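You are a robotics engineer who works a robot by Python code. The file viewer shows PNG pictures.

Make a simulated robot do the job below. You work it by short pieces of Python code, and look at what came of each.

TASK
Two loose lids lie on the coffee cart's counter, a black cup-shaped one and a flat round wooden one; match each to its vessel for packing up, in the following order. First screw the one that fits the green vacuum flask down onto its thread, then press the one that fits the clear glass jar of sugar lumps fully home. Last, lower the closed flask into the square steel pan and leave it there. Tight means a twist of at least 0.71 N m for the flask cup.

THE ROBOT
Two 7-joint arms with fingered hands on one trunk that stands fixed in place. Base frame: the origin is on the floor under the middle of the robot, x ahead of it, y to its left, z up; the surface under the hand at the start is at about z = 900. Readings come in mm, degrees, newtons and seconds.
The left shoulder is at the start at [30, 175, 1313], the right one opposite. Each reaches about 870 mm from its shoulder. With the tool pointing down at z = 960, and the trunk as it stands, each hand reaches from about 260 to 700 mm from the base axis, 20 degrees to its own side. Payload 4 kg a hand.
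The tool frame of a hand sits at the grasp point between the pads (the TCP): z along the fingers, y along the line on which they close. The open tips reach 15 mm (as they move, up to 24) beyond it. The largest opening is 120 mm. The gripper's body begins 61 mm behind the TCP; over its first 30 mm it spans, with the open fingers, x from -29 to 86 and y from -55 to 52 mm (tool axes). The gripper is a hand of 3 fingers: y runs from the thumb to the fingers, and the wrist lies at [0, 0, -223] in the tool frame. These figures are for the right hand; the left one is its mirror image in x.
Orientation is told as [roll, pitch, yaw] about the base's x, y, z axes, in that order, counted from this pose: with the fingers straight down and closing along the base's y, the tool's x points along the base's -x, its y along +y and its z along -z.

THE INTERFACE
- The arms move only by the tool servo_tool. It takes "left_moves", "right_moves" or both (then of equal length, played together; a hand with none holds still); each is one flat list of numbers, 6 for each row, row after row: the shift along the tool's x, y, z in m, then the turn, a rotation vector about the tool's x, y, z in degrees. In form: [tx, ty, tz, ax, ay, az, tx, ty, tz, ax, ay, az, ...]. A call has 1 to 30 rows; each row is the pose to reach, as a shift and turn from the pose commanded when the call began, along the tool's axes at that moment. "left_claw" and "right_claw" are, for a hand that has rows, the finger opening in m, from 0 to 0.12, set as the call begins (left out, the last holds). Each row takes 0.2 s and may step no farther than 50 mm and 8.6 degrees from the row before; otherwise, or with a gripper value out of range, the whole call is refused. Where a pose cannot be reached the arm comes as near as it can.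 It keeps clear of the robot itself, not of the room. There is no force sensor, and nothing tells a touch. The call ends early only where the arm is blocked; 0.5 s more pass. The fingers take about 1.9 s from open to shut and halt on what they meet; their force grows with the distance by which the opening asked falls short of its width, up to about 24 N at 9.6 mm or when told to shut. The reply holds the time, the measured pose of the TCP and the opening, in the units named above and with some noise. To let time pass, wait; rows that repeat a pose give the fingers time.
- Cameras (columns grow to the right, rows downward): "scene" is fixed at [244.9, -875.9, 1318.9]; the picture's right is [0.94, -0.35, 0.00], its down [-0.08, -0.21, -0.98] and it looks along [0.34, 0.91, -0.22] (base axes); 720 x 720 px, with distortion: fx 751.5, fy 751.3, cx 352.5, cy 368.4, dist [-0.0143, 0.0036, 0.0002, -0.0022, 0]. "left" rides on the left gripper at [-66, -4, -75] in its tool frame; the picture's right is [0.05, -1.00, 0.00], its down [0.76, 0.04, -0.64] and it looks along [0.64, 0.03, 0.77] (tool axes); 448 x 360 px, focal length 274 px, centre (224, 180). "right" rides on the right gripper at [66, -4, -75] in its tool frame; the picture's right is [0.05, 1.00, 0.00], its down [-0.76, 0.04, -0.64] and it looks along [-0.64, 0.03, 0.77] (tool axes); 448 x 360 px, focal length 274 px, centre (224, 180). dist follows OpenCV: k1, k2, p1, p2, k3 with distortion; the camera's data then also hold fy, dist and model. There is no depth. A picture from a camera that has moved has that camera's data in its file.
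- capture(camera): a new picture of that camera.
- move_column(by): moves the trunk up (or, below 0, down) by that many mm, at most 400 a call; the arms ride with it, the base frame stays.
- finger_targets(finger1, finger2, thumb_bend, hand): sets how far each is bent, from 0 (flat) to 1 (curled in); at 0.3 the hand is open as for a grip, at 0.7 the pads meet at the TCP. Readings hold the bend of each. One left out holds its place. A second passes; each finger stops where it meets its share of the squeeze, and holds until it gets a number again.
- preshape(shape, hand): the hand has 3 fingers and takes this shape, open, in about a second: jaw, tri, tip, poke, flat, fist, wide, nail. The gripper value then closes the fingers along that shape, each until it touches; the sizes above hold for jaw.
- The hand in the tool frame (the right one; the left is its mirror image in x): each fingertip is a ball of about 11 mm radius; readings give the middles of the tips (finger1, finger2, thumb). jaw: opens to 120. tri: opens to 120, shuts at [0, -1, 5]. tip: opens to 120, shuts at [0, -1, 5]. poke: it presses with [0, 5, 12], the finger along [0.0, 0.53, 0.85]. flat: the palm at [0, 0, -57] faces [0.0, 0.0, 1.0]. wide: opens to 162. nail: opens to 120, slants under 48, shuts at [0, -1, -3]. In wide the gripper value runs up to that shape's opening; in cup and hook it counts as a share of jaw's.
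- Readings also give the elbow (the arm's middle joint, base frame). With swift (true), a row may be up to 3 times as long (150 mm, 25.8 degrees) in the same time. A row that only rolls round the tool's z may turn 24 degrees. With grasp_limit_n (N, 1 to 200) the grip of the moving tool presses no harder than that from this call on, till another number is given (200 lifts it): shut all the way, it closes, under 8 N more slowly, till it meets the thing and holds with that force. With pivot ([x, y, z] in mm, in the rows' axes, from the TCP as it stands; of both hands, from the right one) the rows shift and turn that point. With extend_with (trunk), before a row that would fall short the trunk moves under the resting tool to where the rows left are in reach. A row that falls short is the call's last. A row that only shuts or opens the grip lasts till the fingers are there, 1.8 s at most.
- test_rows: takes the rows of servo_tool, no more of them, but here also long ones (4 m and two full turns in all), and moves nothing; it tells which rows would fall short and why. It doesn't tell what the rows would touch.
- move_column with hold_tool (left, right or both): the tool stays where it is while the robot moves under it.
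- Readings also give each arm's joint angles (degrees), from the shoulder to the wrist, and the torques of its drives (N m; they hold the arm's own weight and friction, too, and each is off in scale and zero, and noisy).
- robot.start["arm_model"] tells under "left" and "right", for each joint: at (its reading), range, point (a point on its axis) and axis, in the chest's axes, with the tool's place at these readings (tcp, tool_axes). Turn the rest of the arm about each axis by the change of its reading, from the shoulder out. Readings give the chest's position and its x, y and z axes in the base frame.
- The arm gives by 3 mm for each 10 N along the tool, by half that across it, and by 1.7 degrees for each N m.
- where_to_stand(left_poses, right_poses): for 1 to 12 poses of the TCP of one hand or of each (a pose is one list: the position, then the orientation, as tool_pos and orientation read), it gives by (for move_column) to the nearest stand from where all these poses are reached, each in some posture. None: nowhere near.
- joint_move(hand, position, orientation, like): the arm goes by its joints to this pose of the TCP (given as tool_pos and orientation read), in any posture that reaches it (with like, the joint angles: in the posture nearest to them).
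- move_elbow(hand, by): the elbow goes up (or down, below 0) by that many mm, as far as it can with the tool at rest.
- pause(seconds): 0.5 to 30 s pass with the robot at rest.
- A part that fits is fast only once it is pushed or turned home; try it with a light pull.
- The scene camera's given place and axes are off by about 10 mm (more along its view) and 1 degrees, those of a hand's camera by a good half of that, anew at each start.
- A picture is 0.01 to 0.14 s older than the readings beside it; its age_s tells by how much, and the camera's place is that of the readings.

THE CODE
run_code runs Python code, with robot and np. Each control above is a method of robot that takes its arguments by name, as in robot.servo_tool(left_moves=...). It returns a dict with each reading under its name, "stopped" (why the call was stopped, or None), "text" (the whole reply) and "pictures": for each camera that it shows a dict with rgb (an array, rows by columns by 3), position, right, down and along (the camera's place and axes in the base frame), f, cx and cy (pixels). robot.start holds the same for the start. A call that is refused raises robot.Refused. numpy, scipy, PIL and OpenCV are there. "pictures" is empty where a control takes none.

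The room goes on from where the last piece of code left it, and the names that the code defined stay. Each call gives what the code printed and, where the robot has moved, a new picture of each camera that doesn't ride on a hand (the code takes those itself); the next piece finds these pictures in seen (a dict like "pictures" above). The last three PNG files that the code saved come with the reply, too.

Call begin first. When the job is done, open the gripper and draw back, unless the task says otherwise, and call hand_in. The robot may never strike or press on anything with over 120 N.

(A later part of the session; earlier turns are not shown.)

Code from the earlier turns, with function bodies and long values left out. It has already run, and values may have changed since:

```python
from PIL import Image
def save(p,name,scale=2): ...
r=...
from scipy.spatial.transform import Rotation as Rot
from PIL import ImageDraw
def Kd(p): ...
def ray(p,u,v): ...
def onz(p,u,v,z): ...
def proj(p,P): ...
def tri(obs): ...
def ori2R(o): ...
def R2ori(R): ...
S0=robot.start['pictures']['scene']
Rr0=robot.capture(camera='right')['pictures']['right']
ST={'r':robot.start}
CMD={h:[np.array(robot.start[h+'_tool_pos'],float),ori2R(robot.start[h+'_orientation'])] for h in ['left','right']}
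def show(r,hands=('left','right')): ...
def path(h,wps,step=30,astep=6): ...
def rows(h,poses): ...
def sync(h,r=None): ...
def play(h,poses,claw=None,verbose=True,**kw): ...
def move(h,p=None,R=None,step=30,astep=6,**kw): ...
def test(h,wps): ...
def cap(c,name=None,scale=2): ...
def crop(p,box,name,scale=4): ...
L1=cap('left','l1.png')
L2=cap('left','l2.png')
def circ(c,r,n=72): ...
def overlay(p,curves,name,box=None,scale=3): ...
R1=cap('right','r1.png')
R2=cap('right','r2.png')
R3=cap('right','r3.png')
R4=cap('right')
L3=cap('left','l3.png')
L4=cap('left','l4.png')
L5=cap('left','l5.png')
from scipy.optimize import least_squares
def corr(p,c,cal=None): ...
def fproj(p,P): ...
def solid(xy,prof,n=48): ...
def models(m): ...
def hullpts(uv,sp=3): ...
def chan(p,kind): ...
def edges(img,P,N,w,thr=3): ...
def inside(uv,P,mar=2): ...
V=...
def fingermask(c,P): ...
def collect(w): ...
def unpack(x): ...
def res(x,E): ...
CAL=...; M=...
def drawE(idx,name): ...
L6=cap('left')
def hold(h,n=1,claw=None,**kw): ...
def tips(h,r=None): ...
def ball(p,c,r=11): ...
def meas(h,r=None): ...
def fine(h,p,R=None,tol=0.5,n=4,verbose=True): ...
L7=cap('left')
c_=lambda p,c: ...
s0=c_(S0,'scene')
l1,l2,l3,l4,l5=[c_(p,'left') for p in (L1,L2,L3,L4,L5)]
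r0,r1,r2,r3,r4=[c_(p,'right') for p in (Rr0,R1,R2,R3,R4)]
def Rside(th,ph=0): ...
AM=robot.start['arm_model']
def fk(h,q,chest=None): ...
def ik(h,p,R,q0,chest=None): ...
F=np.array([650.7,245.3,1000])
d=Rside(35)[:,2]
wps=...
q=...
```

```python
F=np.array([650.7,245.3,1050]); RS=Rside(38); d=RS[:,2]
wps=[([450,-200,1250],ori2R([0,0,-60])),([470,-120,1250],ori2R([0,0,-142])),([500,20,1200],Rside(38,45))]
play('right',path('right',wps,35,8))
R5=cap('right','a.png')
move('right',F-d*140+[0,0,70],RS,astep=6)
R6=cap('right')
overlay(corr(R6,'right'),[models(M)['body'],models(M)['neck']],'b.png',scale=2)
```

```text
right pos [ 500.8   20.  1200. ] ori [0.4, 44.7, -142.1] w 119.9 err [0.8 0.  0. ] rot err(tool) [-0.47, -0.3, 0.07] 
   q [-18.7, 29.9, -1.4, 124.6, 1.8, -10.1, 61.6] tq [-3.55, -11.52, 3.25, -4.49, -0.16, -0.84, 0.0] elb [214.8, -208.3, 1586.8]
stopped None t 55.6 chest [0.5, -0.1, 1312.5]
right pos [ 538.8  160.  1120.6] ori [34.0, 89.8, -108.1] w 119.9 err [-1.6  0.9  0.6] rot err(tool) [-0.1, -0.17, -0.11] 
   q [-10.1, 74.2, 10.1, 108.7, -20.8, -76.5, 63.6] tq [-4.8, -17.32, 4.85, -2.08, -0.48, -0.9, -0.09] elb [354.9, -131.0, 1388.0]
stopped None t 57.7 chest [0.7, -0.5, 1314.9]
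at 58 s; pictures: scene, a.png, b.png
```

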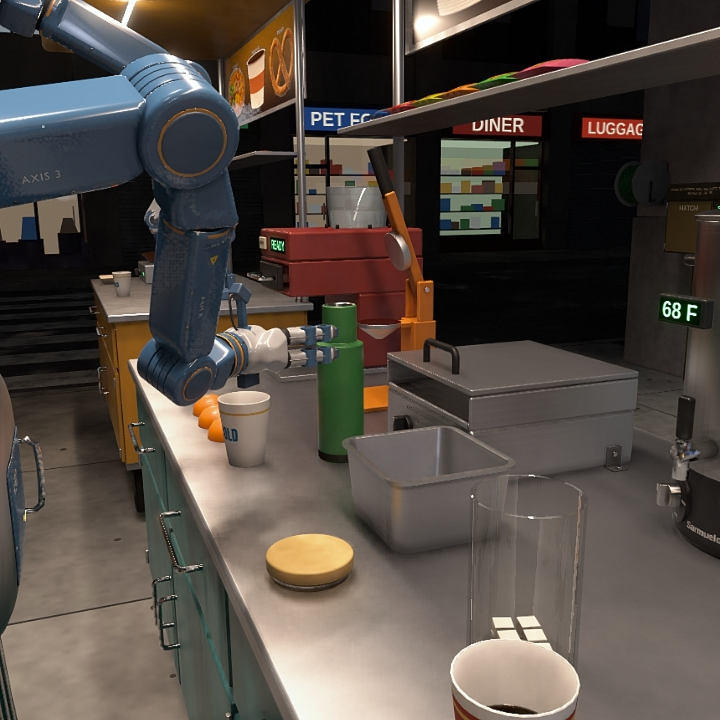

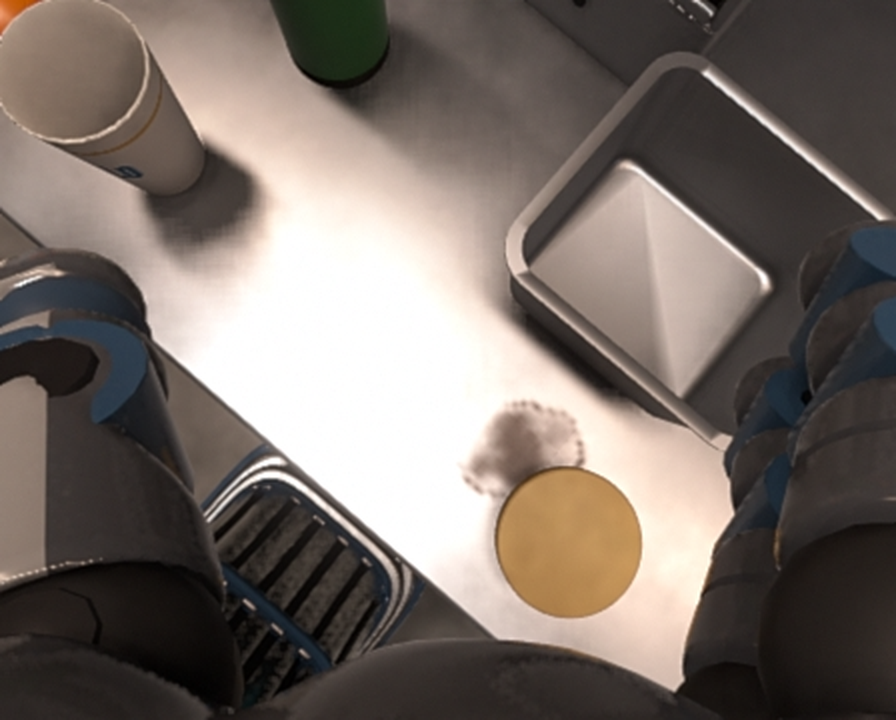

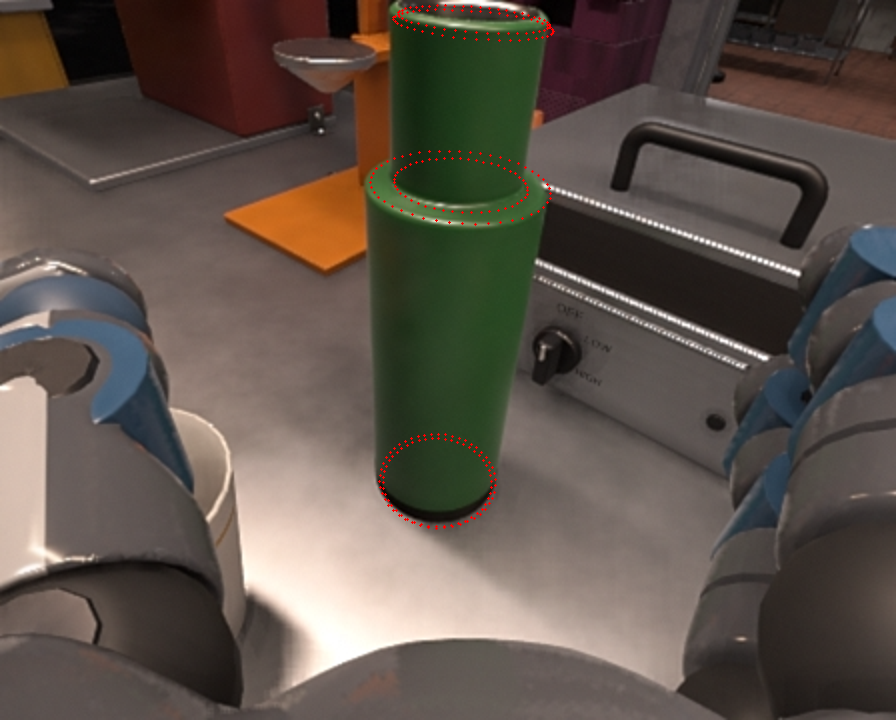

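```python
V+= [(L6,'left',['cup']),(R5,'right',['lid','body']),(R6,'right',['body','neck'])]
def models(m):
    z0=m['z0']
    cup=[(z0,m['cr0']-1),(z0+2,m['cr0']),(z0+7,m['cr0']),(m['cz']-6,m['cr1']),(m['cz']-2,m['cr1']-1.8),(m['cz'],m['cr1']-6)]
    lid=[(m['lz0'],m['lr']-1),(m['lz0']+1,m['lr']),(m['lz']-2,m['lr']),(m['lz'],m['lr']-2)]
    body=[(m['fb'],m['fr']-2),(m['fb']+2,m['fr']),(m['fs'],m['fr'])]
    neck=[(m['fs'],m['nr']),(m['fz']-1.5,m['nr']),(m['fz'],m['nr']-1.5)]
    return dict(cup=solid((m['cx'],m['cy']),cup),lid=solid((m['lx'],m['ly']),lid),body=solid((m['fx'],m['fy']),body),neck=solid((m['fx'],m['fy']),neck))
M['fb']=905; keys=list(M)
x=np.r_[[M[k] for k in keys],CAL['left'],CAL['right'],CAL['scene'],np.zeros(6*len(V))]
for w in [6,4,3]:
    E=collect(w)
    s=least_squares(res,x,args=(E,),loss='soft_l1',f_scale=1.0,max_nfev=25); x=s.x
    M,CAL,DV=unpack(x); print(w,s.cost,np.median(np.abs(s.fun)))
print({k:round(float(v),1) for k,v in M.items()}); print({k:np.round(v,2).tolist() for k,v in CAL.items()})
print(np.round(DV,2))
drawE([0,3,10,11],'a.png')
```

```text
6 317.84404651590546 0.26176323212119057
4 245.07614914465302 0.25083080137775227
3 206.56002035598578 0.2437474501952372
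{'z0': 901.2, 'cx': 479.6, 'cy': 33.7, 'cz': 967.5, 'cr0': 37.0, 'cr1': 33.5, 'lx': 479.6, 'ly': -116.2, 'lz0': 909.1, 'lz': 927.6, 'lr': 49.2, 'fx': 651.2, 'fy': 245.5, 'fr': 36.7, 'fs': 1096.0, 'nr': 26.9, 'fz': 1153.4, 'fb': 903.7}
{'left': [-5.73, -1.51, -6.65, 0.23, 0.64, 0.28], 'right': [-4.29, 4.18, -2.63, -0.26, 0.17, -0.31], 'scene': [-3.74, 14.19, 2.68, 0.87, 0.64, 0.36]}
[[-0.  -0.  -0.   0.   0.   0. ]
 [ 0.1  0.1 -0.1  0.   0.   0. ]
 [-0.1  0.1  0.1 -0.  -0.  -0. ]
 [ 0.  -0.1 -0.1  0.  -0.  -0. ]
 [ 0.3 -0.  -0.   0.   0.1  0. ]
 [ 0.  -0.2 -0.2  0.  -0.   0. ]
 [-0.1  0.1  0.5 -0.  -0.  -0. ]
 [ 0.  -0.3  0.   0.2 -0.   0. ]
 [-0.1  0.2 -0.1 -0.   0.  -0. ]
 [-0.2  0.   0.1 -0.  -0.  -0. ]
 [-0.1  0.1  0.4 -0.  -0.  -0.1]
 [ 0.5 -0.  -0.6 -0.   0.   0. ]]
at 58 s; pictures: a.png
```

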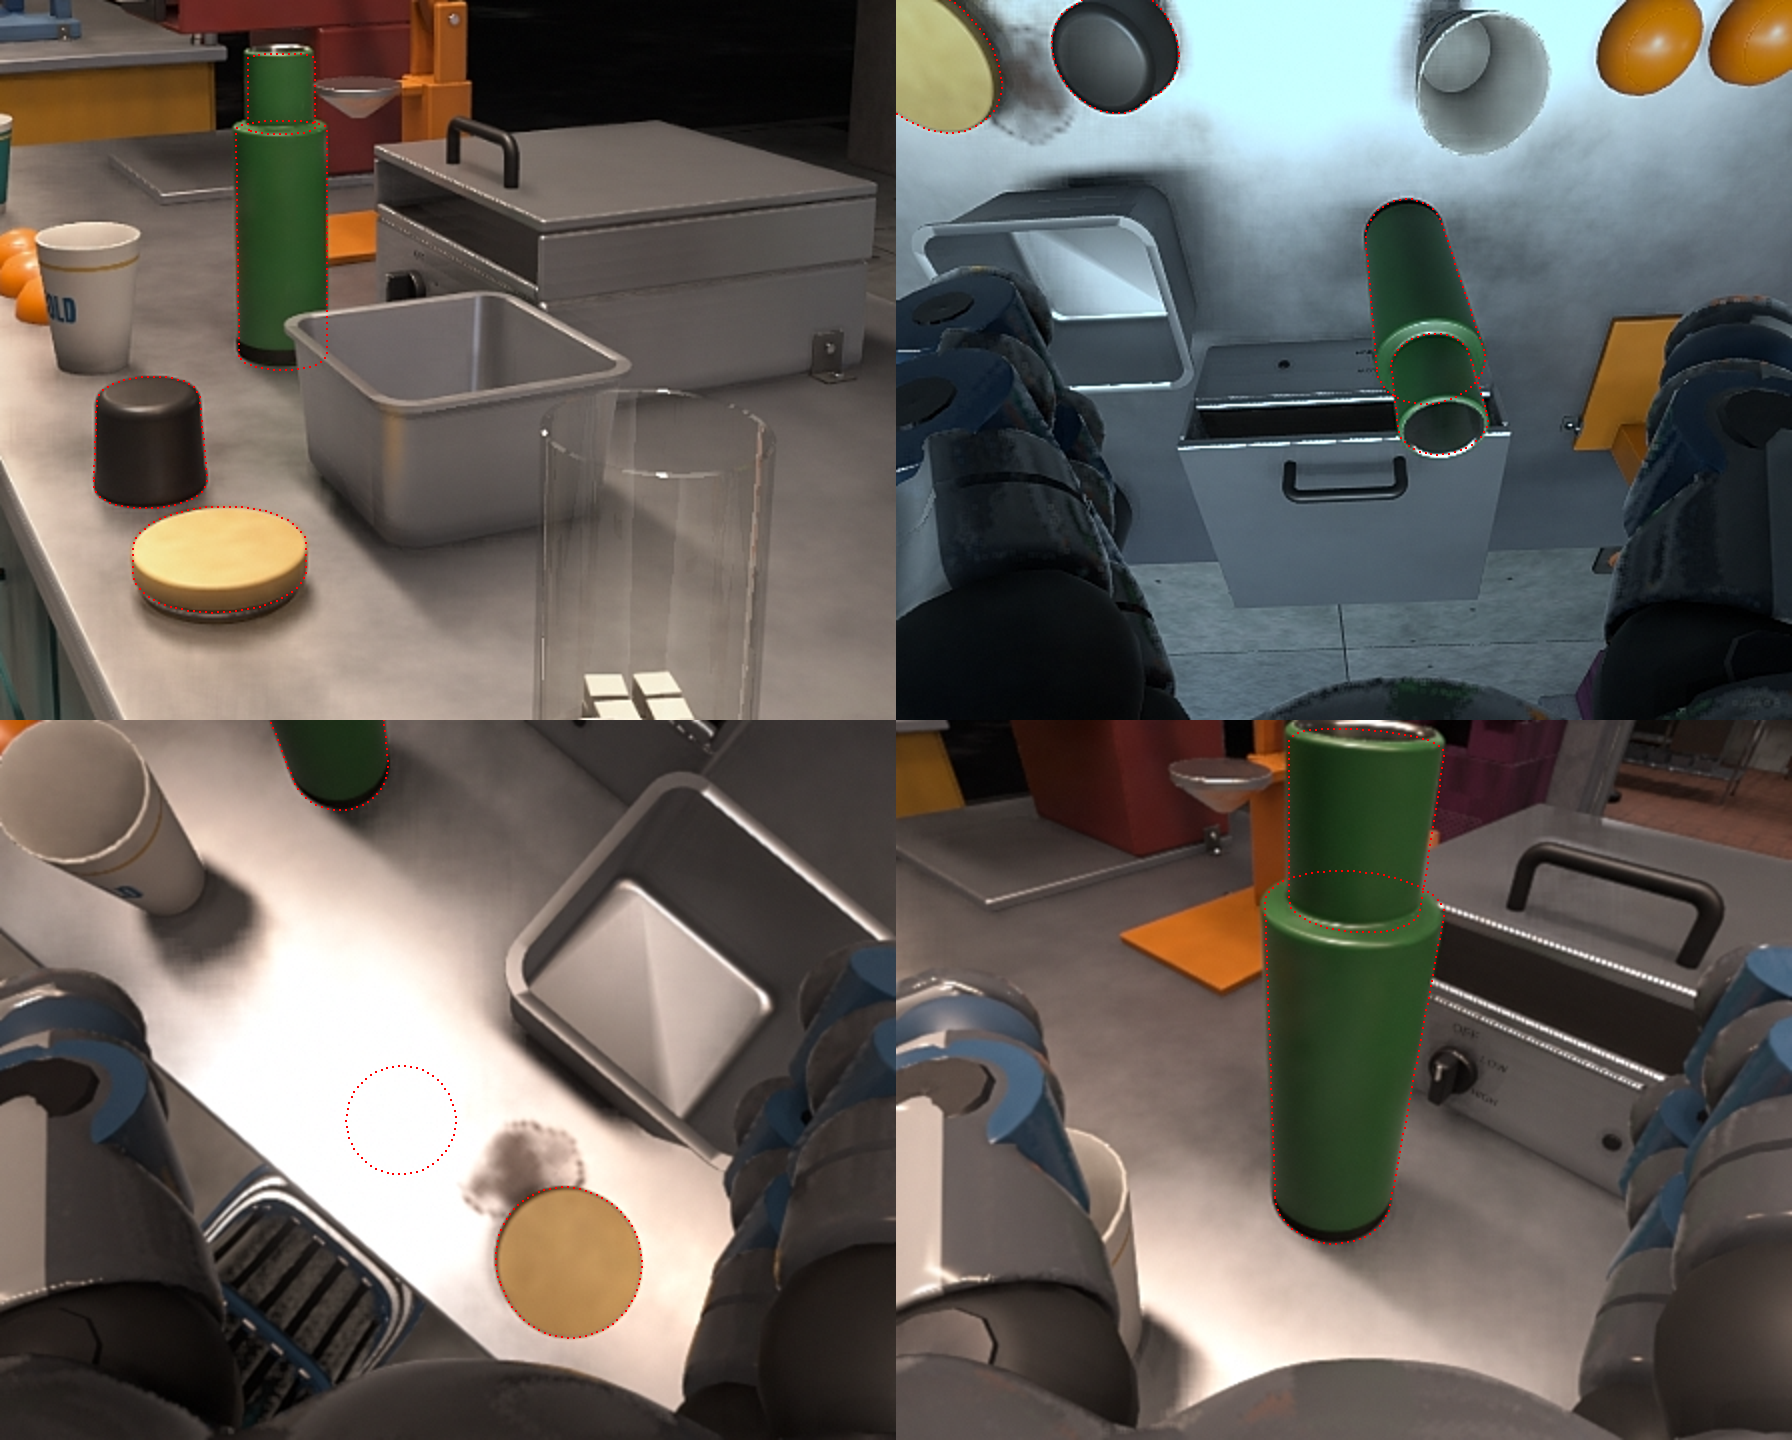

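```python
F=np.array([651.2,245.5,1055])
play('right',path('right',[(F-d*90+[0,0,10],RS),(F-d*3,RS)],15),claw=105)
R7=cap('right')
overlay(corr(R7,'right'),[models(M)['body'],models(M)['neck']],'b.png',scale=2)
pm,Rm=meas('right'); print('flask in tool',Rm.T@(F-pm))
```

```text
right pos [ 648.5  242.9 1057.2] ori [24.3, 89.7, -117.7] w 106.1 err [-0.3 -0.8  2.2] rot err(tool) [-0.0, -0.27, -0.12] 
   q [-15.3, 95.4, 10.6, 63.2, -23.3, -54.0, 72.3] tq [-5.43, -19.82, 4.47, -3.91, -0.34, -1.16, -0.07] elb [345.0, -65.9, 1278.8]
stopped None t 60.5 chest [1.2, -0.5, 1310.9]
flask in tool [-2.2 -0.4  3.7]
at 61 s; pictures: scene, b.png
```

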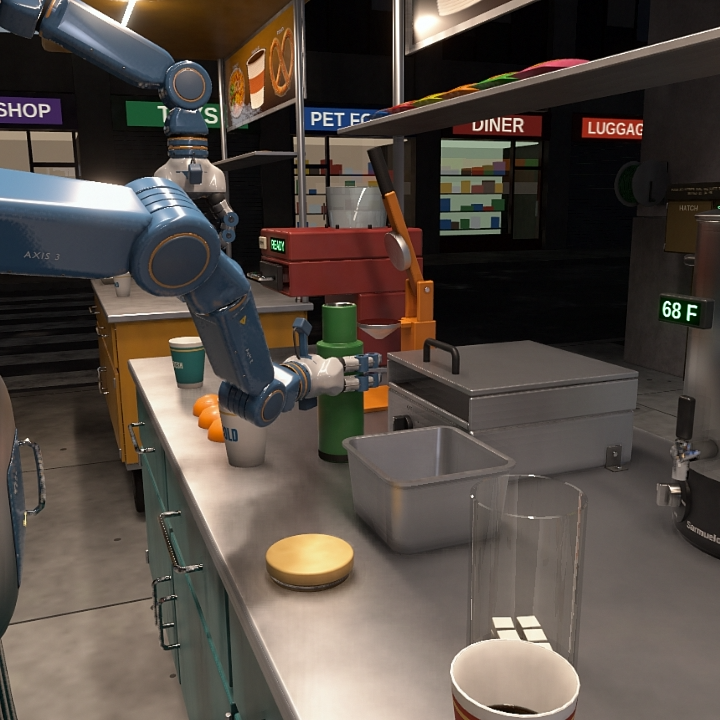

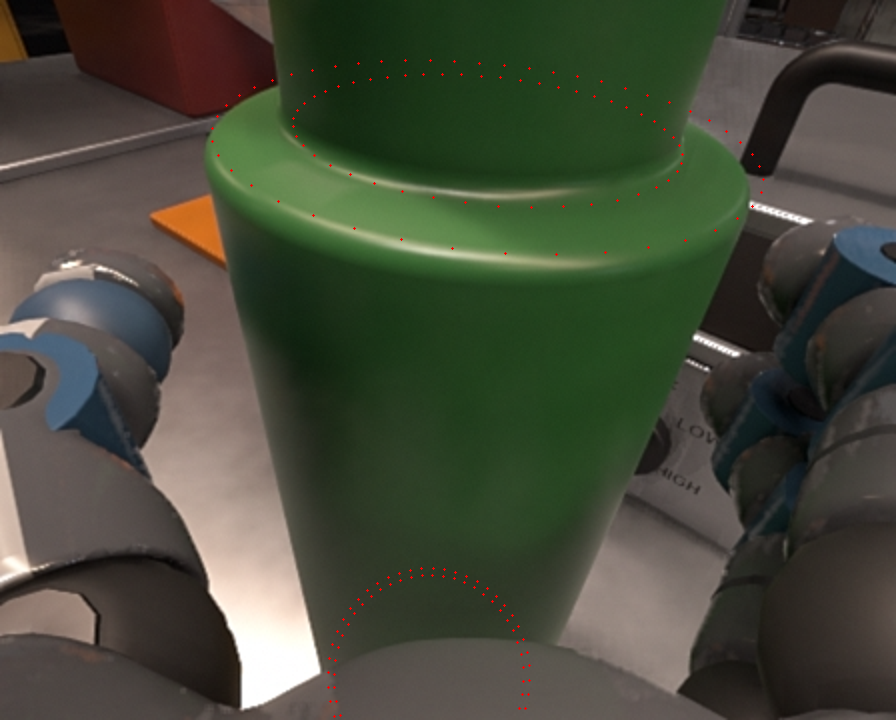

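```python
hold('right',8,claw=0,grasp_limit_n=4)
print(ST['r']['right_fingertips'],ST['r']['right_bend'])
hold('right',4,claw=0,grasp_limit_n=200)
print(ST['r']['right_fingertips'],ST['r']['right_bend'])
R8=cap('right','a.png')
move('right',CMD['right'][0]+[0,0,15],None,step=5)
print(ST['r']['right_fingertips'],ST['r']['right_bend'])
R9=cap('right','b.png')
```

```text
right pos [ 649.3  242.3 1055.6] ori [26.9, 89.7, -115.2] w 70.9 err [ 0.5 -1.4  0.6] rot err(tool) [-0.1, -0.27, -0.14] 
   q [-15.2, 95.4, 10.6, 63.2, -23.3, -54.0, 72.3] tq [-6.56, -19.07, 4.6, -3.53, -0.59, -1.04, 0.04] elb [346.1, -65.9, 1281.4]
stopped None t 63.9 chest [1.4, -0.5, 1310.8]
[[14.5, 44.1, 4.5], [-15.6, 45.3, 3.8], [0.2, -48.1, 4.4]] [0.47, 0.47, 0.46]
right pos [ 649.1  242.8 1055.7] ori [17.2, 89.8, -124.9] w 66.3 err [ 0.3 -0.9  0.7] rot err(tool) [-0.1, -0.19, -0.06] 
   q [-15.2, 95.4, 10.6, 63.2, -23.3, -54.0, 72.3] tq [-4.61, -19.81, 4.08, -4.64, -0.26, -1.1, -0.06] elb [346.1, -65.9, 1281.4]
stopped None t 64.8 chest [1.3, -0.3, 1310.8]
[[14.6, 42.5, 4.8], [-14.8, 44.8, 5.8], [0.4, -45.9, 2.8]] [0.48, 0.48, 0.47]
right pos [ 649.5  246.2 1071.2] ori [22.8, 89.8, -119.2] w 66.3 err [0.7 2.5 1.2] rot err(tool) [-0.0, -0.18, -0.08] 
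   q [-15.7, 93.1, 11.2, 65.6, -22.1, -53.8, 71.1] tq [-5.77, -22.03, 5.35, -5.22, -0.57, -1.82, 0.02] elb [346.3, -65.8, 1293.4]
stopped None t 66.4 chest [1.7, -0.2, 1310.8]
[[14.7, 43.8, 4.8], [-15.9, 42.7, 5.4], [0.4, -45.9, 2.8]] [0.48, 0.48, 0.47]
at 66 s; pictures: scene, a.png, b.png
```

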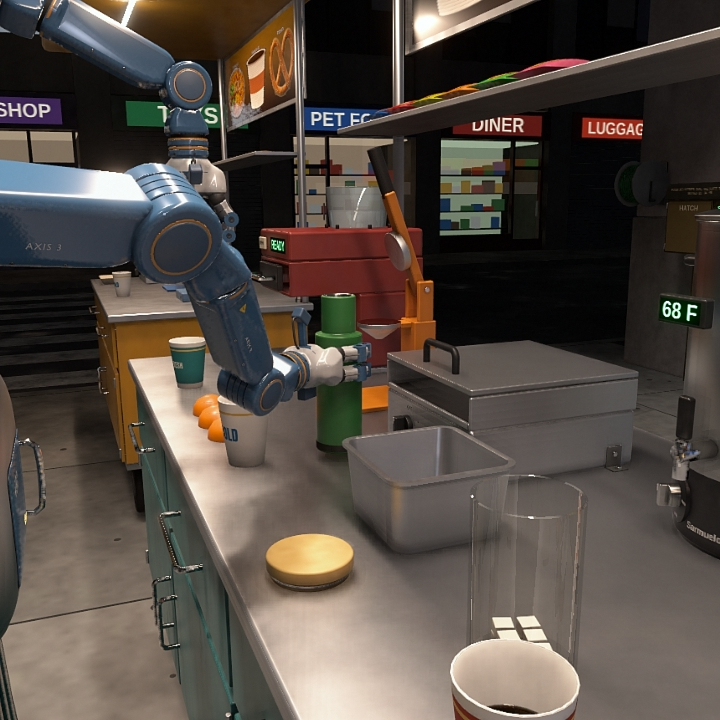

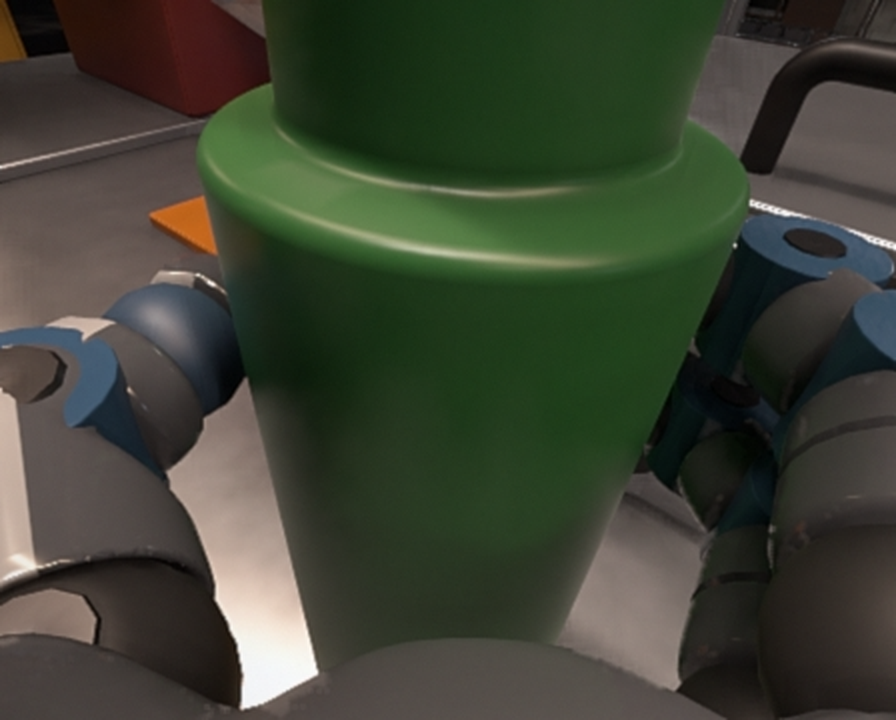

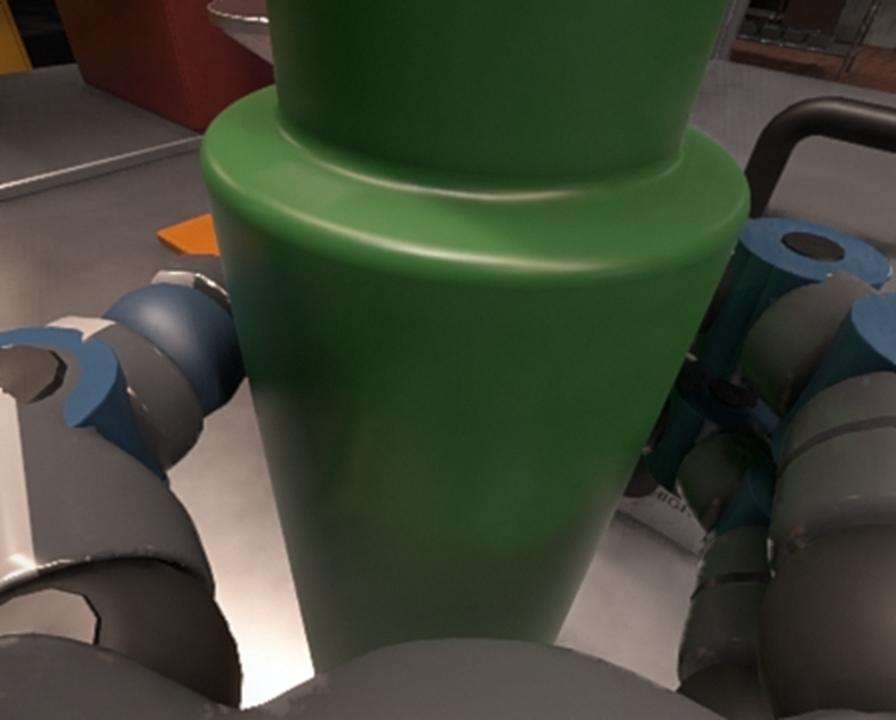

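```python
F2=np.array([520,130,1055.])
move('right',F2-d*3+[0,0,15],None,step=15)
move('right',F2-d*3+[0,0,-1],None,step=4)
R10=cap('right','a.png')
```

```text
right pos [ 517.4  128.  1071. ] ori [-55.5, 89.9, 162.4] w 66.2 err [-0.2 -0.2  1. ] rot err(tool) [-0.1, -0.06, 0.08] 
   q [-6.9, 79.9, 6.0, 109.8, -26.1, -83.7, 64.3] tq [-4.91, -16.98, 5.5, -1.9, -1.01, -1.83, 0.05] elb [359.3, -139.6, 1351.5]
stopped None t 69.4 chest [0.7, 0.6, 1314.5]
right pos [ 516.7  129.4 1056.1] ori [-94.0, 89.8, 123.9] w 66.2 err [-0.9  1.2  2.1] rot err(tool) [-0.1, 0.01, 0.2] 
   q [-6.5, 82.5, 5.6, 107.5, -27.0, -84.1, 64.4] tq [-4.11, -16.65, 5.14, -1.37, -0.65, -1.45, -0.02] elb [363.5, -139.7, 1335.6]
stopped None t 70.5 chest [0.6, 0.5, 1314.5]
at 70 s; pictures: scene, a.png
```

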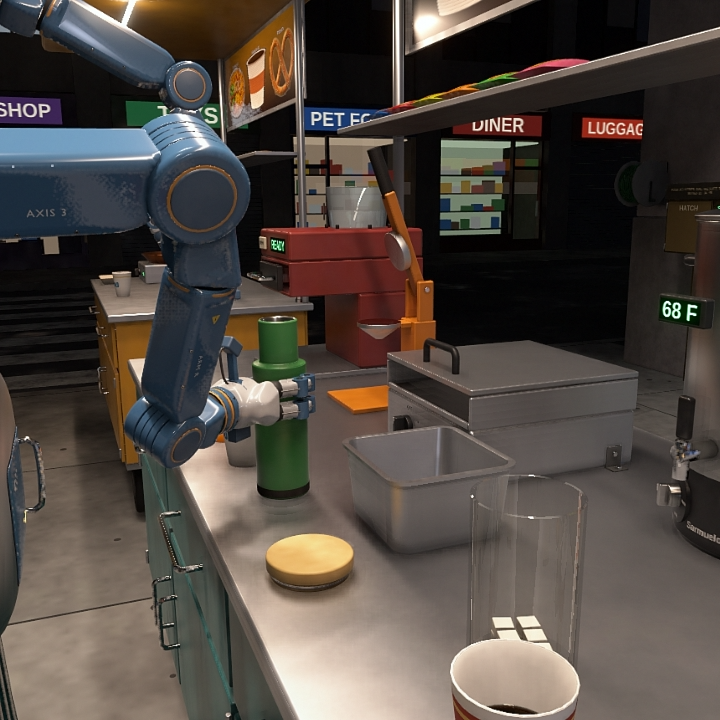

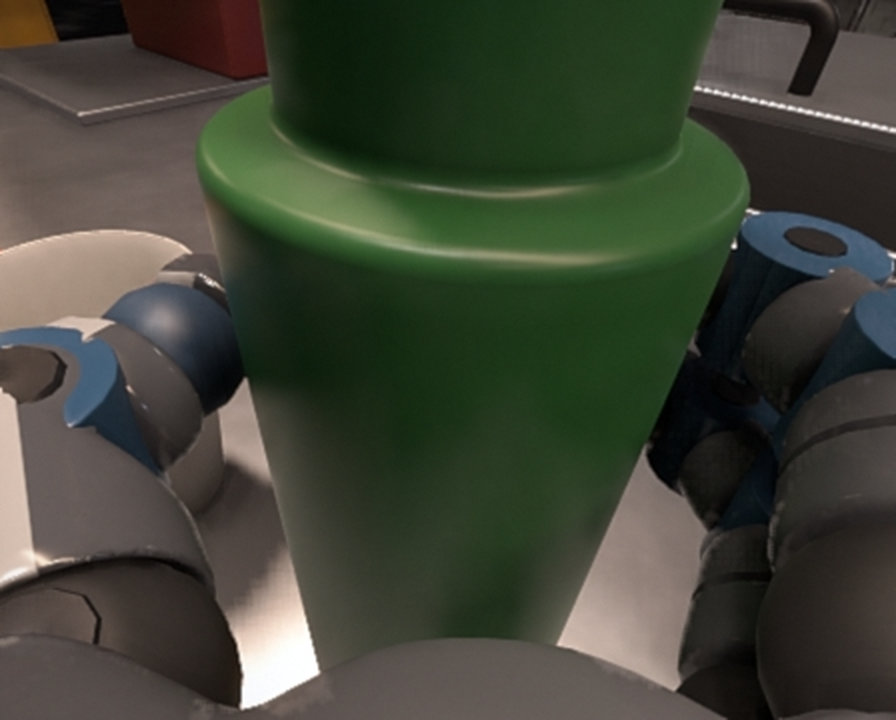

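```python
hold('right',4,claw=80,verbose=False)
hold('right',4,claw=115,verbose=False)
test('right',[(F2-d*70+[0,0,20],RS),(F2-d*120+[0,0,125],RS)])
play('right',path('right',[(F2-d*70+[0,0,20],RS),(F2-d*120+[0,0,125],RS)],20))
R11=cap('right','a.png'); S1=cap('scene')
```

```text
every row is in reach
right fingertips at the last pose, as now bent (base frame): [[470.0, 7.0, 1196.0], [471.0, 7.0, 1166.0], [385.0, 114.0, 1181.0]]
right pos [ 424.9   56.3 1178.7] ori [-61.3, 89.7, 156.6] w 114.7 err [-0.5  0.2 -1.3] rot err(tool) [-0.1, -0.14, 0.26] 
   q [-4.7, 59.1, 5.6, 142.7, -26.8, -94.8, 59.9] tq [-3.91, -13.33, 3.86, -0.16, -0.73, -1.03, -0.12] elb [333.8, -194.0, 1454.6]
stopped None t 76.3 chest [0.8, 0.5, 1312.2]
at 76 s; pictures: scene, a.png
```

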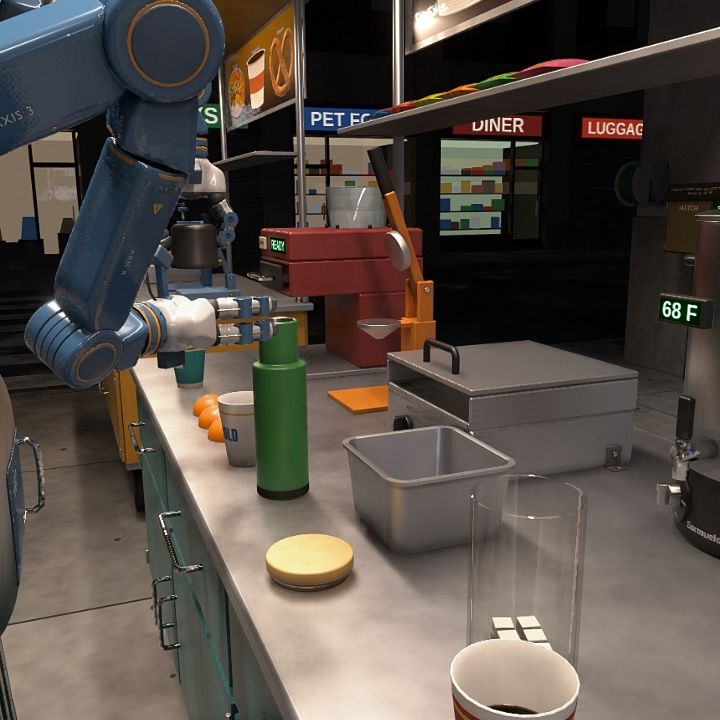

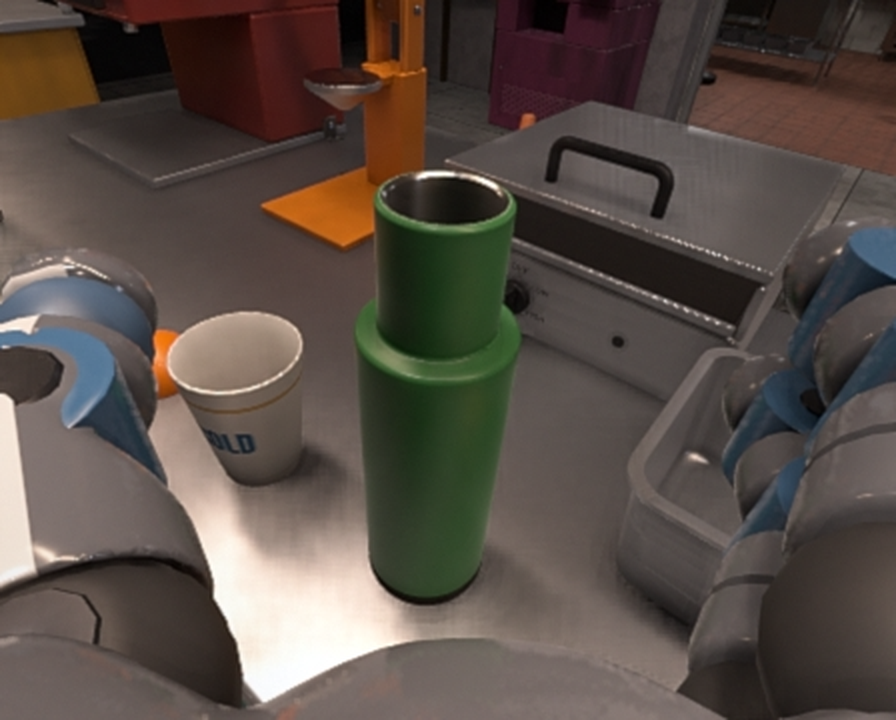

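```python
def orbit(th0,th1,dist,z,ph=0,c=F2):
    n=int(np.ceil(abs(th1-th0)/6)); return [(np.r_[c[:2],z]-Rside(t)[:,2]*dist,Rside(t,ph)) for t in np.linspace(th0,th1,n+1)]
play('right',path('right',orbit(38,95,125,1195),30,7))
R12=cap('right','a.png')
test('left',[([500,170,1290],ori2R([0,0,-20])),([520,130,1290],ori2R([0,0,45])),([520,130,1140],ori2R([0,0,45]))])
q=np.array(ST['r']['left_joint angles'])
for p,R in [([500,170,1290],ori2R([0,0,-20])),([520,130,1290],ori2R([0,0,45])),([520,130,1140],ori2R([0,0,45]))]:
    q,e=ik('left',np.array(p,float),R,q); print(q,round(e,1),'elbow',fk('left',q)[2][3])
```

```text
right pos [ 531.9    4.6 1195.4] ori [-16.6, 89.8, -101.4] w 114.8 err [ 1.  -0.9  0.4] rot err(tool) [0.2, -0.19, 0.06] 
   q [2.9, 62.3, -9.1, 80.3, -107.1, -87.5, 126.9] tq [-5.42, -18.8, 4.24, -3.45, 0.74, -0.83, -0.12] elb [343.7, -238.0, 1422.0]
stopped None t 79.0 chest [1.2, -1.7, 1314.6]
every row is in reach
left fingertips at the last pose, as now bent (base frame): [[500.0, 171.0, 1135.0], [480.0, 148.0, 1136.0], [550.0, 99.0, 1137.0]]
[-15.4  26.8  -9.5  88.4 -16.8  68.4  83.5] 0.0 elbow [ 207.5  229.6 1593.4]
[-27.5  33.5 -22.8  82.3  -8.   69.4 145.9] 0.0 elbow [ 224.5  182.  1587.6]
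[-21.6  44.2 -21.7  92.9  -6.9  47.2 145.2] 0.0 elbow [ 273.6  170.1 1545.1]
at 79 s; pictures: scene, a.png
```

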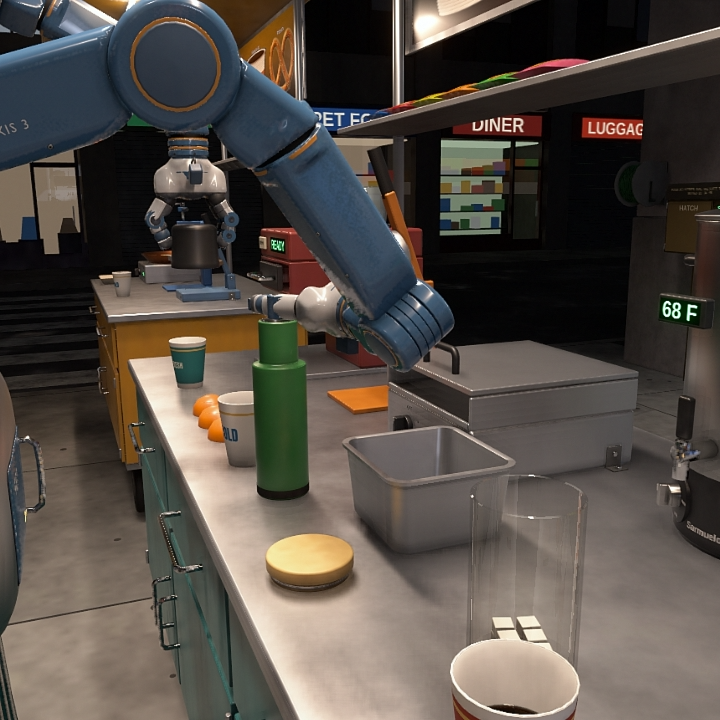

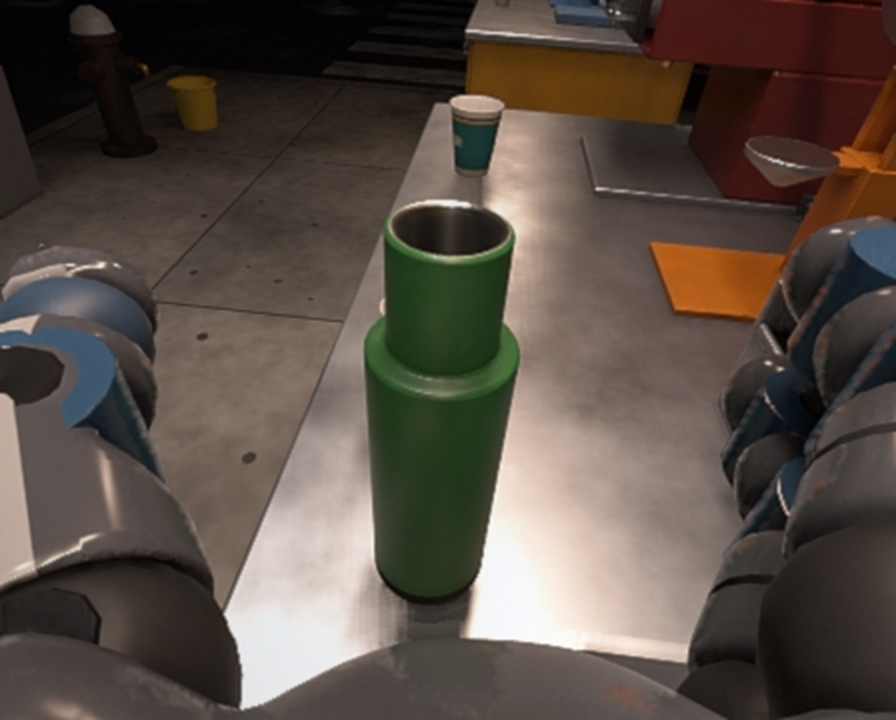

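```python
OBS=[]
def obs(name=None):
    r=robot.capture(camera='right'); p=r['pictures']['right']; OBS.append((p,'right',meas('left',r)))
    if name: save(p,name)
    r=robot.capture(camera='left'); OBS.append((r['pictures']['left'],'left',meas('left',r)))
move('left',[520,140,1280],ori2R([0,0,-90]),verbose=False)
move('left',[520,130,1222],None,step=20); obs('a.png')
move('left',None,ori2R([0,0,0]),astep=8); obs()
move('left',None,ori2R([0,0,60]),astep=8); obs('b.png')
play('right',path('right',orbit(95,40,130,1195),30,7)); obs('c.png')
r=robot.capture(camera='scene'); OBS.append((r['pictures']['scene'],'scene',meas('left',r)))
```

```text
left pos [ 520.9  129.6 1223.3] ori [-0.2, -0.2, -90.0] w 63.3 err [ 0.9 -0.4  1.3] rot err(tool) [0.2, -0.2, 0.0] 
   q [-6.4, 35.8, 5.6, 88.0, -25.8, 63.0, 24.3] tq [-5.13, -15.69, 3.27, -5.53, -0.02, -0.05, 0.08] elb [253.0, 233.7, 1560.2]
stopped None t 82.3 chest [0.9, 0.7, 1314.3]
Traceback (most recent call last):
  File "code21", line 8, in <module>
    move('left',[520,130,1222],None,step=20); obs('a.png')
                                              ~~~^^^^^^^^^
  File "code21", line 4, in obs
    r=robot.capture(camera='right'); p=r['pictures']['right']; OBS.append((p,'right',meas('left',r)))
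                                                                                     ~~~~^^^^^^^^^^
  File "code11", line 3, in meas
    r=r or ST['r']; return np.array(r[h+'_tool_pos'],float),ori2R(r[h+'_orientation'])
                                    ~^^^^^^^^^^^^^^^
KeyError: 'left_tool_pos'
at 82 s; pictures: scene
```

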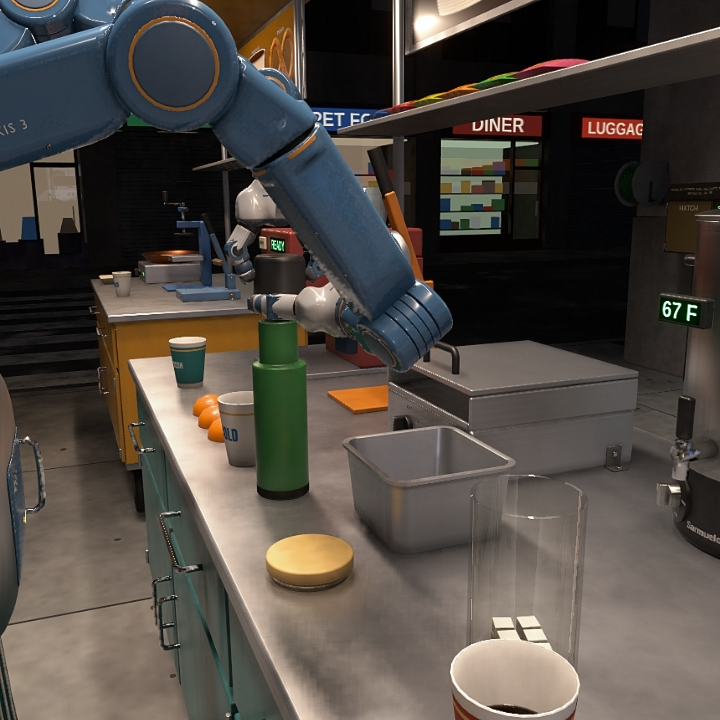

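```python
def rest(t=0.5):
    r=robot.pause(seconds=t); ST['r']=r; return r
def obs(name=None,scene=False):
    rest()
    p=cap('right',name); OBS.append((p,'right',meas('left')))
    OBS.append((cap('left'),'left',meas('left')))
    if scene: OBS.append((cap('scene'),'scene',meas('left')))
obs('a.png')
move('left',None,ori2R([0,0,0]),astep=8); obs()
move('left',None,ori2R([0,0,60]),astep=8); obs('b.png')
play('right',path('right',orbit(95,40,130,1195),30,7)); obs('c.png',True)
```

```text
left pos [ 520.5  128.6 1223.5] ori [0.0, 0.4, -0.3] w 63.3 err [ 0.5 -1.4  1.5] rot err(tool) [-0.0, 0.4, 0.3] 
   q [-20.5, 36.5, -15.2, 88.0, -12.5, 60.3, 104.4] tq [-4.54, -14.26, 1.82, -5.35, -0.08, -0.05, 0.06] elb [247.4, 193.6, 1569.5]
stopped None t 85.7 chest [1.9, -0.1, 1312.4]
left pos [ 519.9  128.  1222.6] ori [-0.1, 0.2, 60.0] w 63.3 err [-0.1 -2.   0.6] rot err(tool) [0.1, 0.2, -0.0] 
   q [-29.5, 38.5, -28.6, 88.5, -2.9, 59.0, 157.6] tq [-5.04, -14.21, 0.35, -5.28, 0.03, -0.08, 0.17] elb [239.5, 162.4, 1572.6]
stopped None t 88.1 chest [1.8, -0.1, 1312.7]
right pos [ 420.6   48.8 1196.8] ori [5.1, 89.8, -135.0] w 114.8 err [0.2 2.4 1.8] rot err(tool) [-0.1, -0.2, -0.02] 
   q [-2.0, 54.3, 7.2, 145.5, -29.2, -90.9, 59.3] tq [-3.22, -12.52, 4.07, -0.96, -0.76, -0.95, 0.0] elb [321.8, -220.0, 1476.1]
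stopped None t 91.2 chest [1.7, 0.1, 1311.9]
at 92 s; pictures: scene, a.png, b.png, c.png
```

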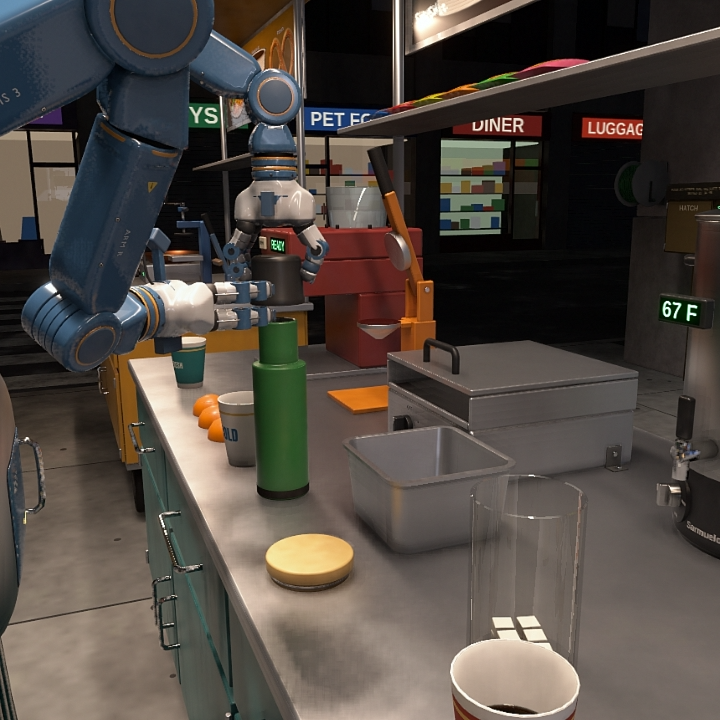

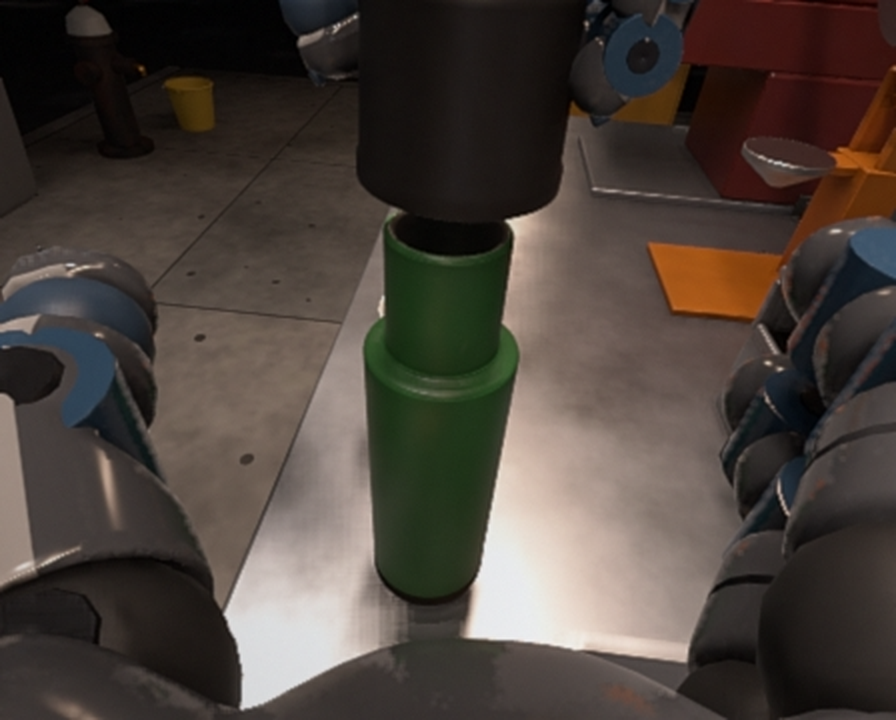

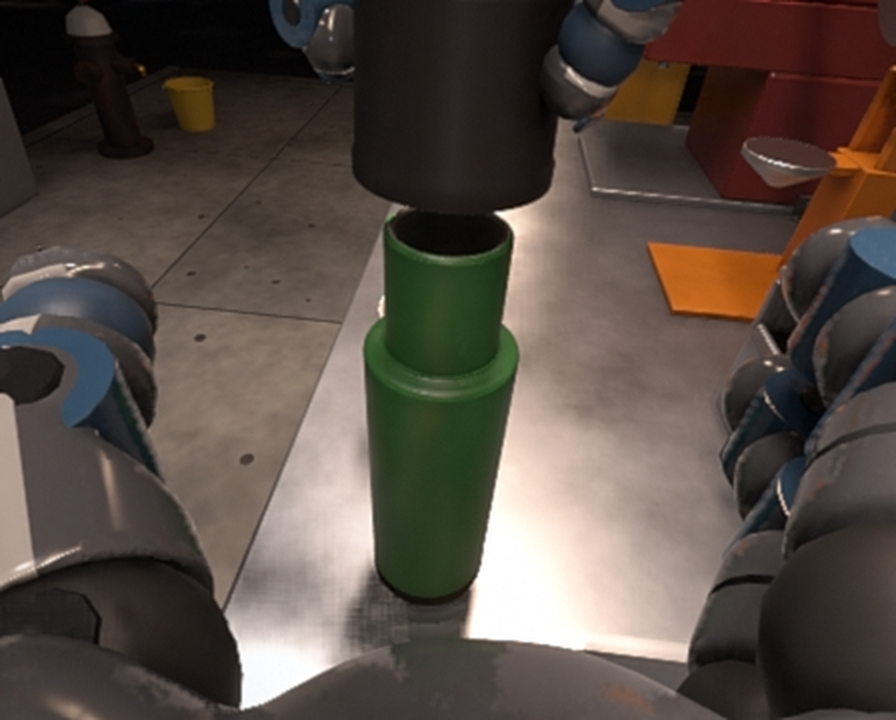

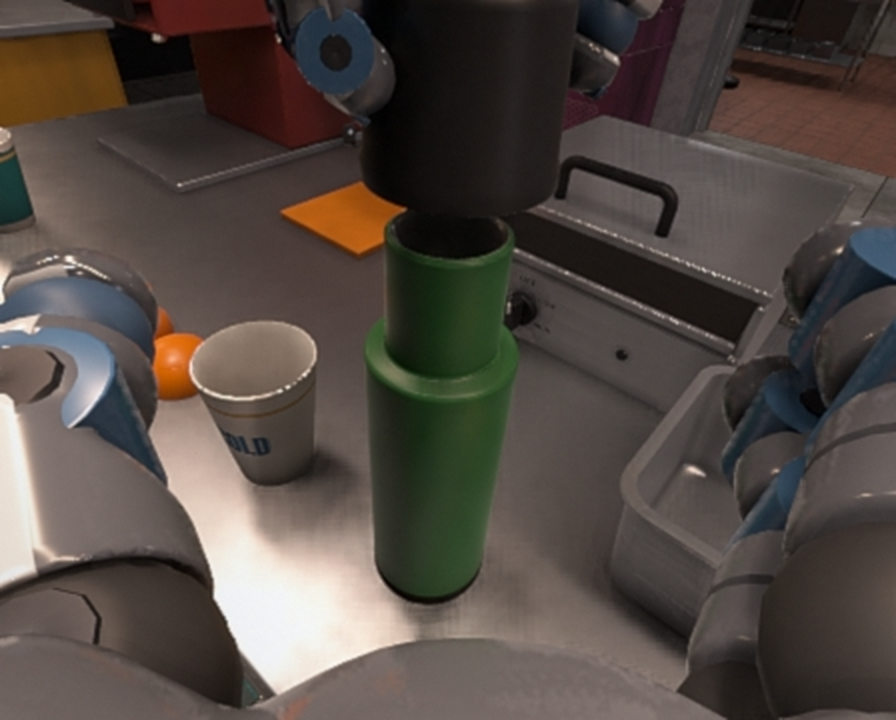

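```python
def flask_models(xy,m):
    body=[(m['fb'],m['fr']-2),(m['fb']+2,m['fr']),(m['fs']-2,m['fr']),(m['fs'],m['fr']-1.5)]
    neck=[(m['fs'],m['nr']),(m['fz']-1.5,m['nr']),(m['fz'],m['nr']-1.5)]
    return dict(body=solid(xy,body),neck=solid(xy,neck))
def fit_flask(views,xy,free=('fr','nr','fs','fb'),top=False):
    m=dict(M); x=np.r_[xy,[m[k] for k in free]]
    for w in [6,3,3]:
        m.update(zip(free,x[2:])); mod=flask_models(x[:2],m); E=[]
        for p,c in views:
            q=corr(p,c)
            for o,oo in (('body','neck'),('neck','body')):
                P,N=hullpts(fproj(q,mod[o])); k=~fingermask(c,P)&~inside(fproj(q,mod[oo]),P,4)&(np.abs(N[:,0])>0.8)
                k&=~inside(fproj(q,solid(x[:2],[(900,37),(915,37)])),P,3)
                Q,N=edges(chan(p,o),P[k],N[k],w); E.append((q,o,Q,N))
        def f(x):
            mm=dict(m);mm.update(zip(free,x[2:])); mod=flask_models(x[:2],mm)
            return np.concatenate([(Q*N).sum(1)-(N@fproj(q,mod[o]).T).max(1) for q,o,Q,N in E]+[(x[2:]-[M[k] for k in free])/2])
        s=least_squares(f,x,loss='soft_l1',f_scale=.5); x=s.x
    print('flask',np.round(x,2).tolist(),np.median(np.abs(s.fun))); return x
fit_flask([(R11,'right'),(R12,'right')],[520,130])
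fit_flask([(R11,'right'),(R12,'right'),(S1,'scene')],[520,130])
xf=fit_flask([(OBS[0][0],'right'),(OBS[6][0],'right')],[520,130])
def cup_local(s):
    H,r0,r1=s
    return solid((0,0),[(0,r0-1.5),(1.5,r0),(6,r0),(H-7,r1),(H-2.5,r1-2),(H,r1-7)])
def cup_world(x,pose):
    p,R=pose; Rl=Rot.from_rotvec(np.radians([x[3],x[4],0])).as_matrix()@np.diag([1,-1,-1.])
    return (cup_local(x[5:8])@Rl.T+x[:3])@R.T+p
xc=np.array([0,0,44,0,0,66,36,33.5])
def fit_cup(views,xc):
    for w in [7,4,3]:
        E=[]
        for p,c,pose in views:
            q=corr(p,c); P,N=hullpts(fproj(q,cup_world(xc,pose)))
            k=np.ones(len(P),bool)
            if c=='left': k=(P[:,1]<125)|((P[:,1]>255)&(P[:,0]>200))
            if c=='right':
                k=~inside(fproj(q,solid(xf[:2],[(1150,27),(1158,27)])),P,1)
                for t in np.array([[-15,43,5],[15,43,5],[0,-44,3.5]]):
                    k&=np.linalg.norm(P-fproj(q,pose[0]+pose[1]@t),axis=1)>24
            Q,N=edges(chan(p,'cup'),P[k],N[k],w,thr=4); E.append((q,pose,Q,N,c))
        def f(x): return np.concatenate([((Q*N).sum(1)-(N@fproj(q,cup_world(x,pose)).T).max(1))*(0.3 if c=='left' else 1) for q,pose,Q,N,c in E]+[(x[5:]-[66,36,33.5])/1])
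        s=least_squares(f,xc,loss='soft_l1',f_scale=.5); xc=s.x
    print('cup',np.round(xc,2).tolist(),np.median(np.abs(s.fun)),[len(e[2]) for e in E]); return xc
xc=fit_cup([o for o in OBS if o[1]=='right'],xc)
xc=fit_cup([o for o in OBS if o[1]!='scene'],xc)
def sheet(items,name,scale=2):
    ims=[]
    for p,c,curves in items:
        box=(100,150,548,510) if c=='scene' else (0,0,448,360)
        im=Image.fromarray((255*(p['rgb']/255.)**0.7).astype(np.uint8)).crop(box).resize((896,720),Image.BICUBIC); d=ImageDraw.Draw(im)
        for P in curves:
            for u,v in (hullpts(fproj(corr(p,c),P))[0]+.5-box[:2])*2: d.point([u,v,u+1,v,u,v+1,u+1,v+1],fill=(255,0,0))
        ims.append(np.array(im))
    while len(ims)%2: ims.append(ims[0]*0)
    Image.fromarray(np.vstack([np.hstack(ims[i:i+2]) for i in range(0,len(ims),2)])).save(name)
sheet([(OBS[i][0],OBS[i][1],[cup_world(xc,OBS[i][2])]+list(flask_models(xf[:2],M).values())) for i in (4,6,7,8)],'a.png')
```

```text
flask [520.28, 135.71, 36.97, 26.57, 1096.22, 903.65] 0.34116098269629447
flask [519.95, 135.58, 36.87, 26.52, 1096.01, 903.65] 0.4967827978439203
flask [520.05, 134.38, 36.89, 26.45, 1096.55, 903.65] 0.28664981832753256
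cup [-2.51, 2.02, 43.8, -0.74, 1.18, 65.97, 37.26, 33.08] 0.4926472693897921 [43, 65, 42, 35]
cup [-1.44, 1.18, 44.0, 0.64, 2.73, 65.93, 36.91, 33.26] 0.24695220755160674 [43, 58, 64, 104, 43, 109, 32, 102]
at 92 s; pictures: a.png
```

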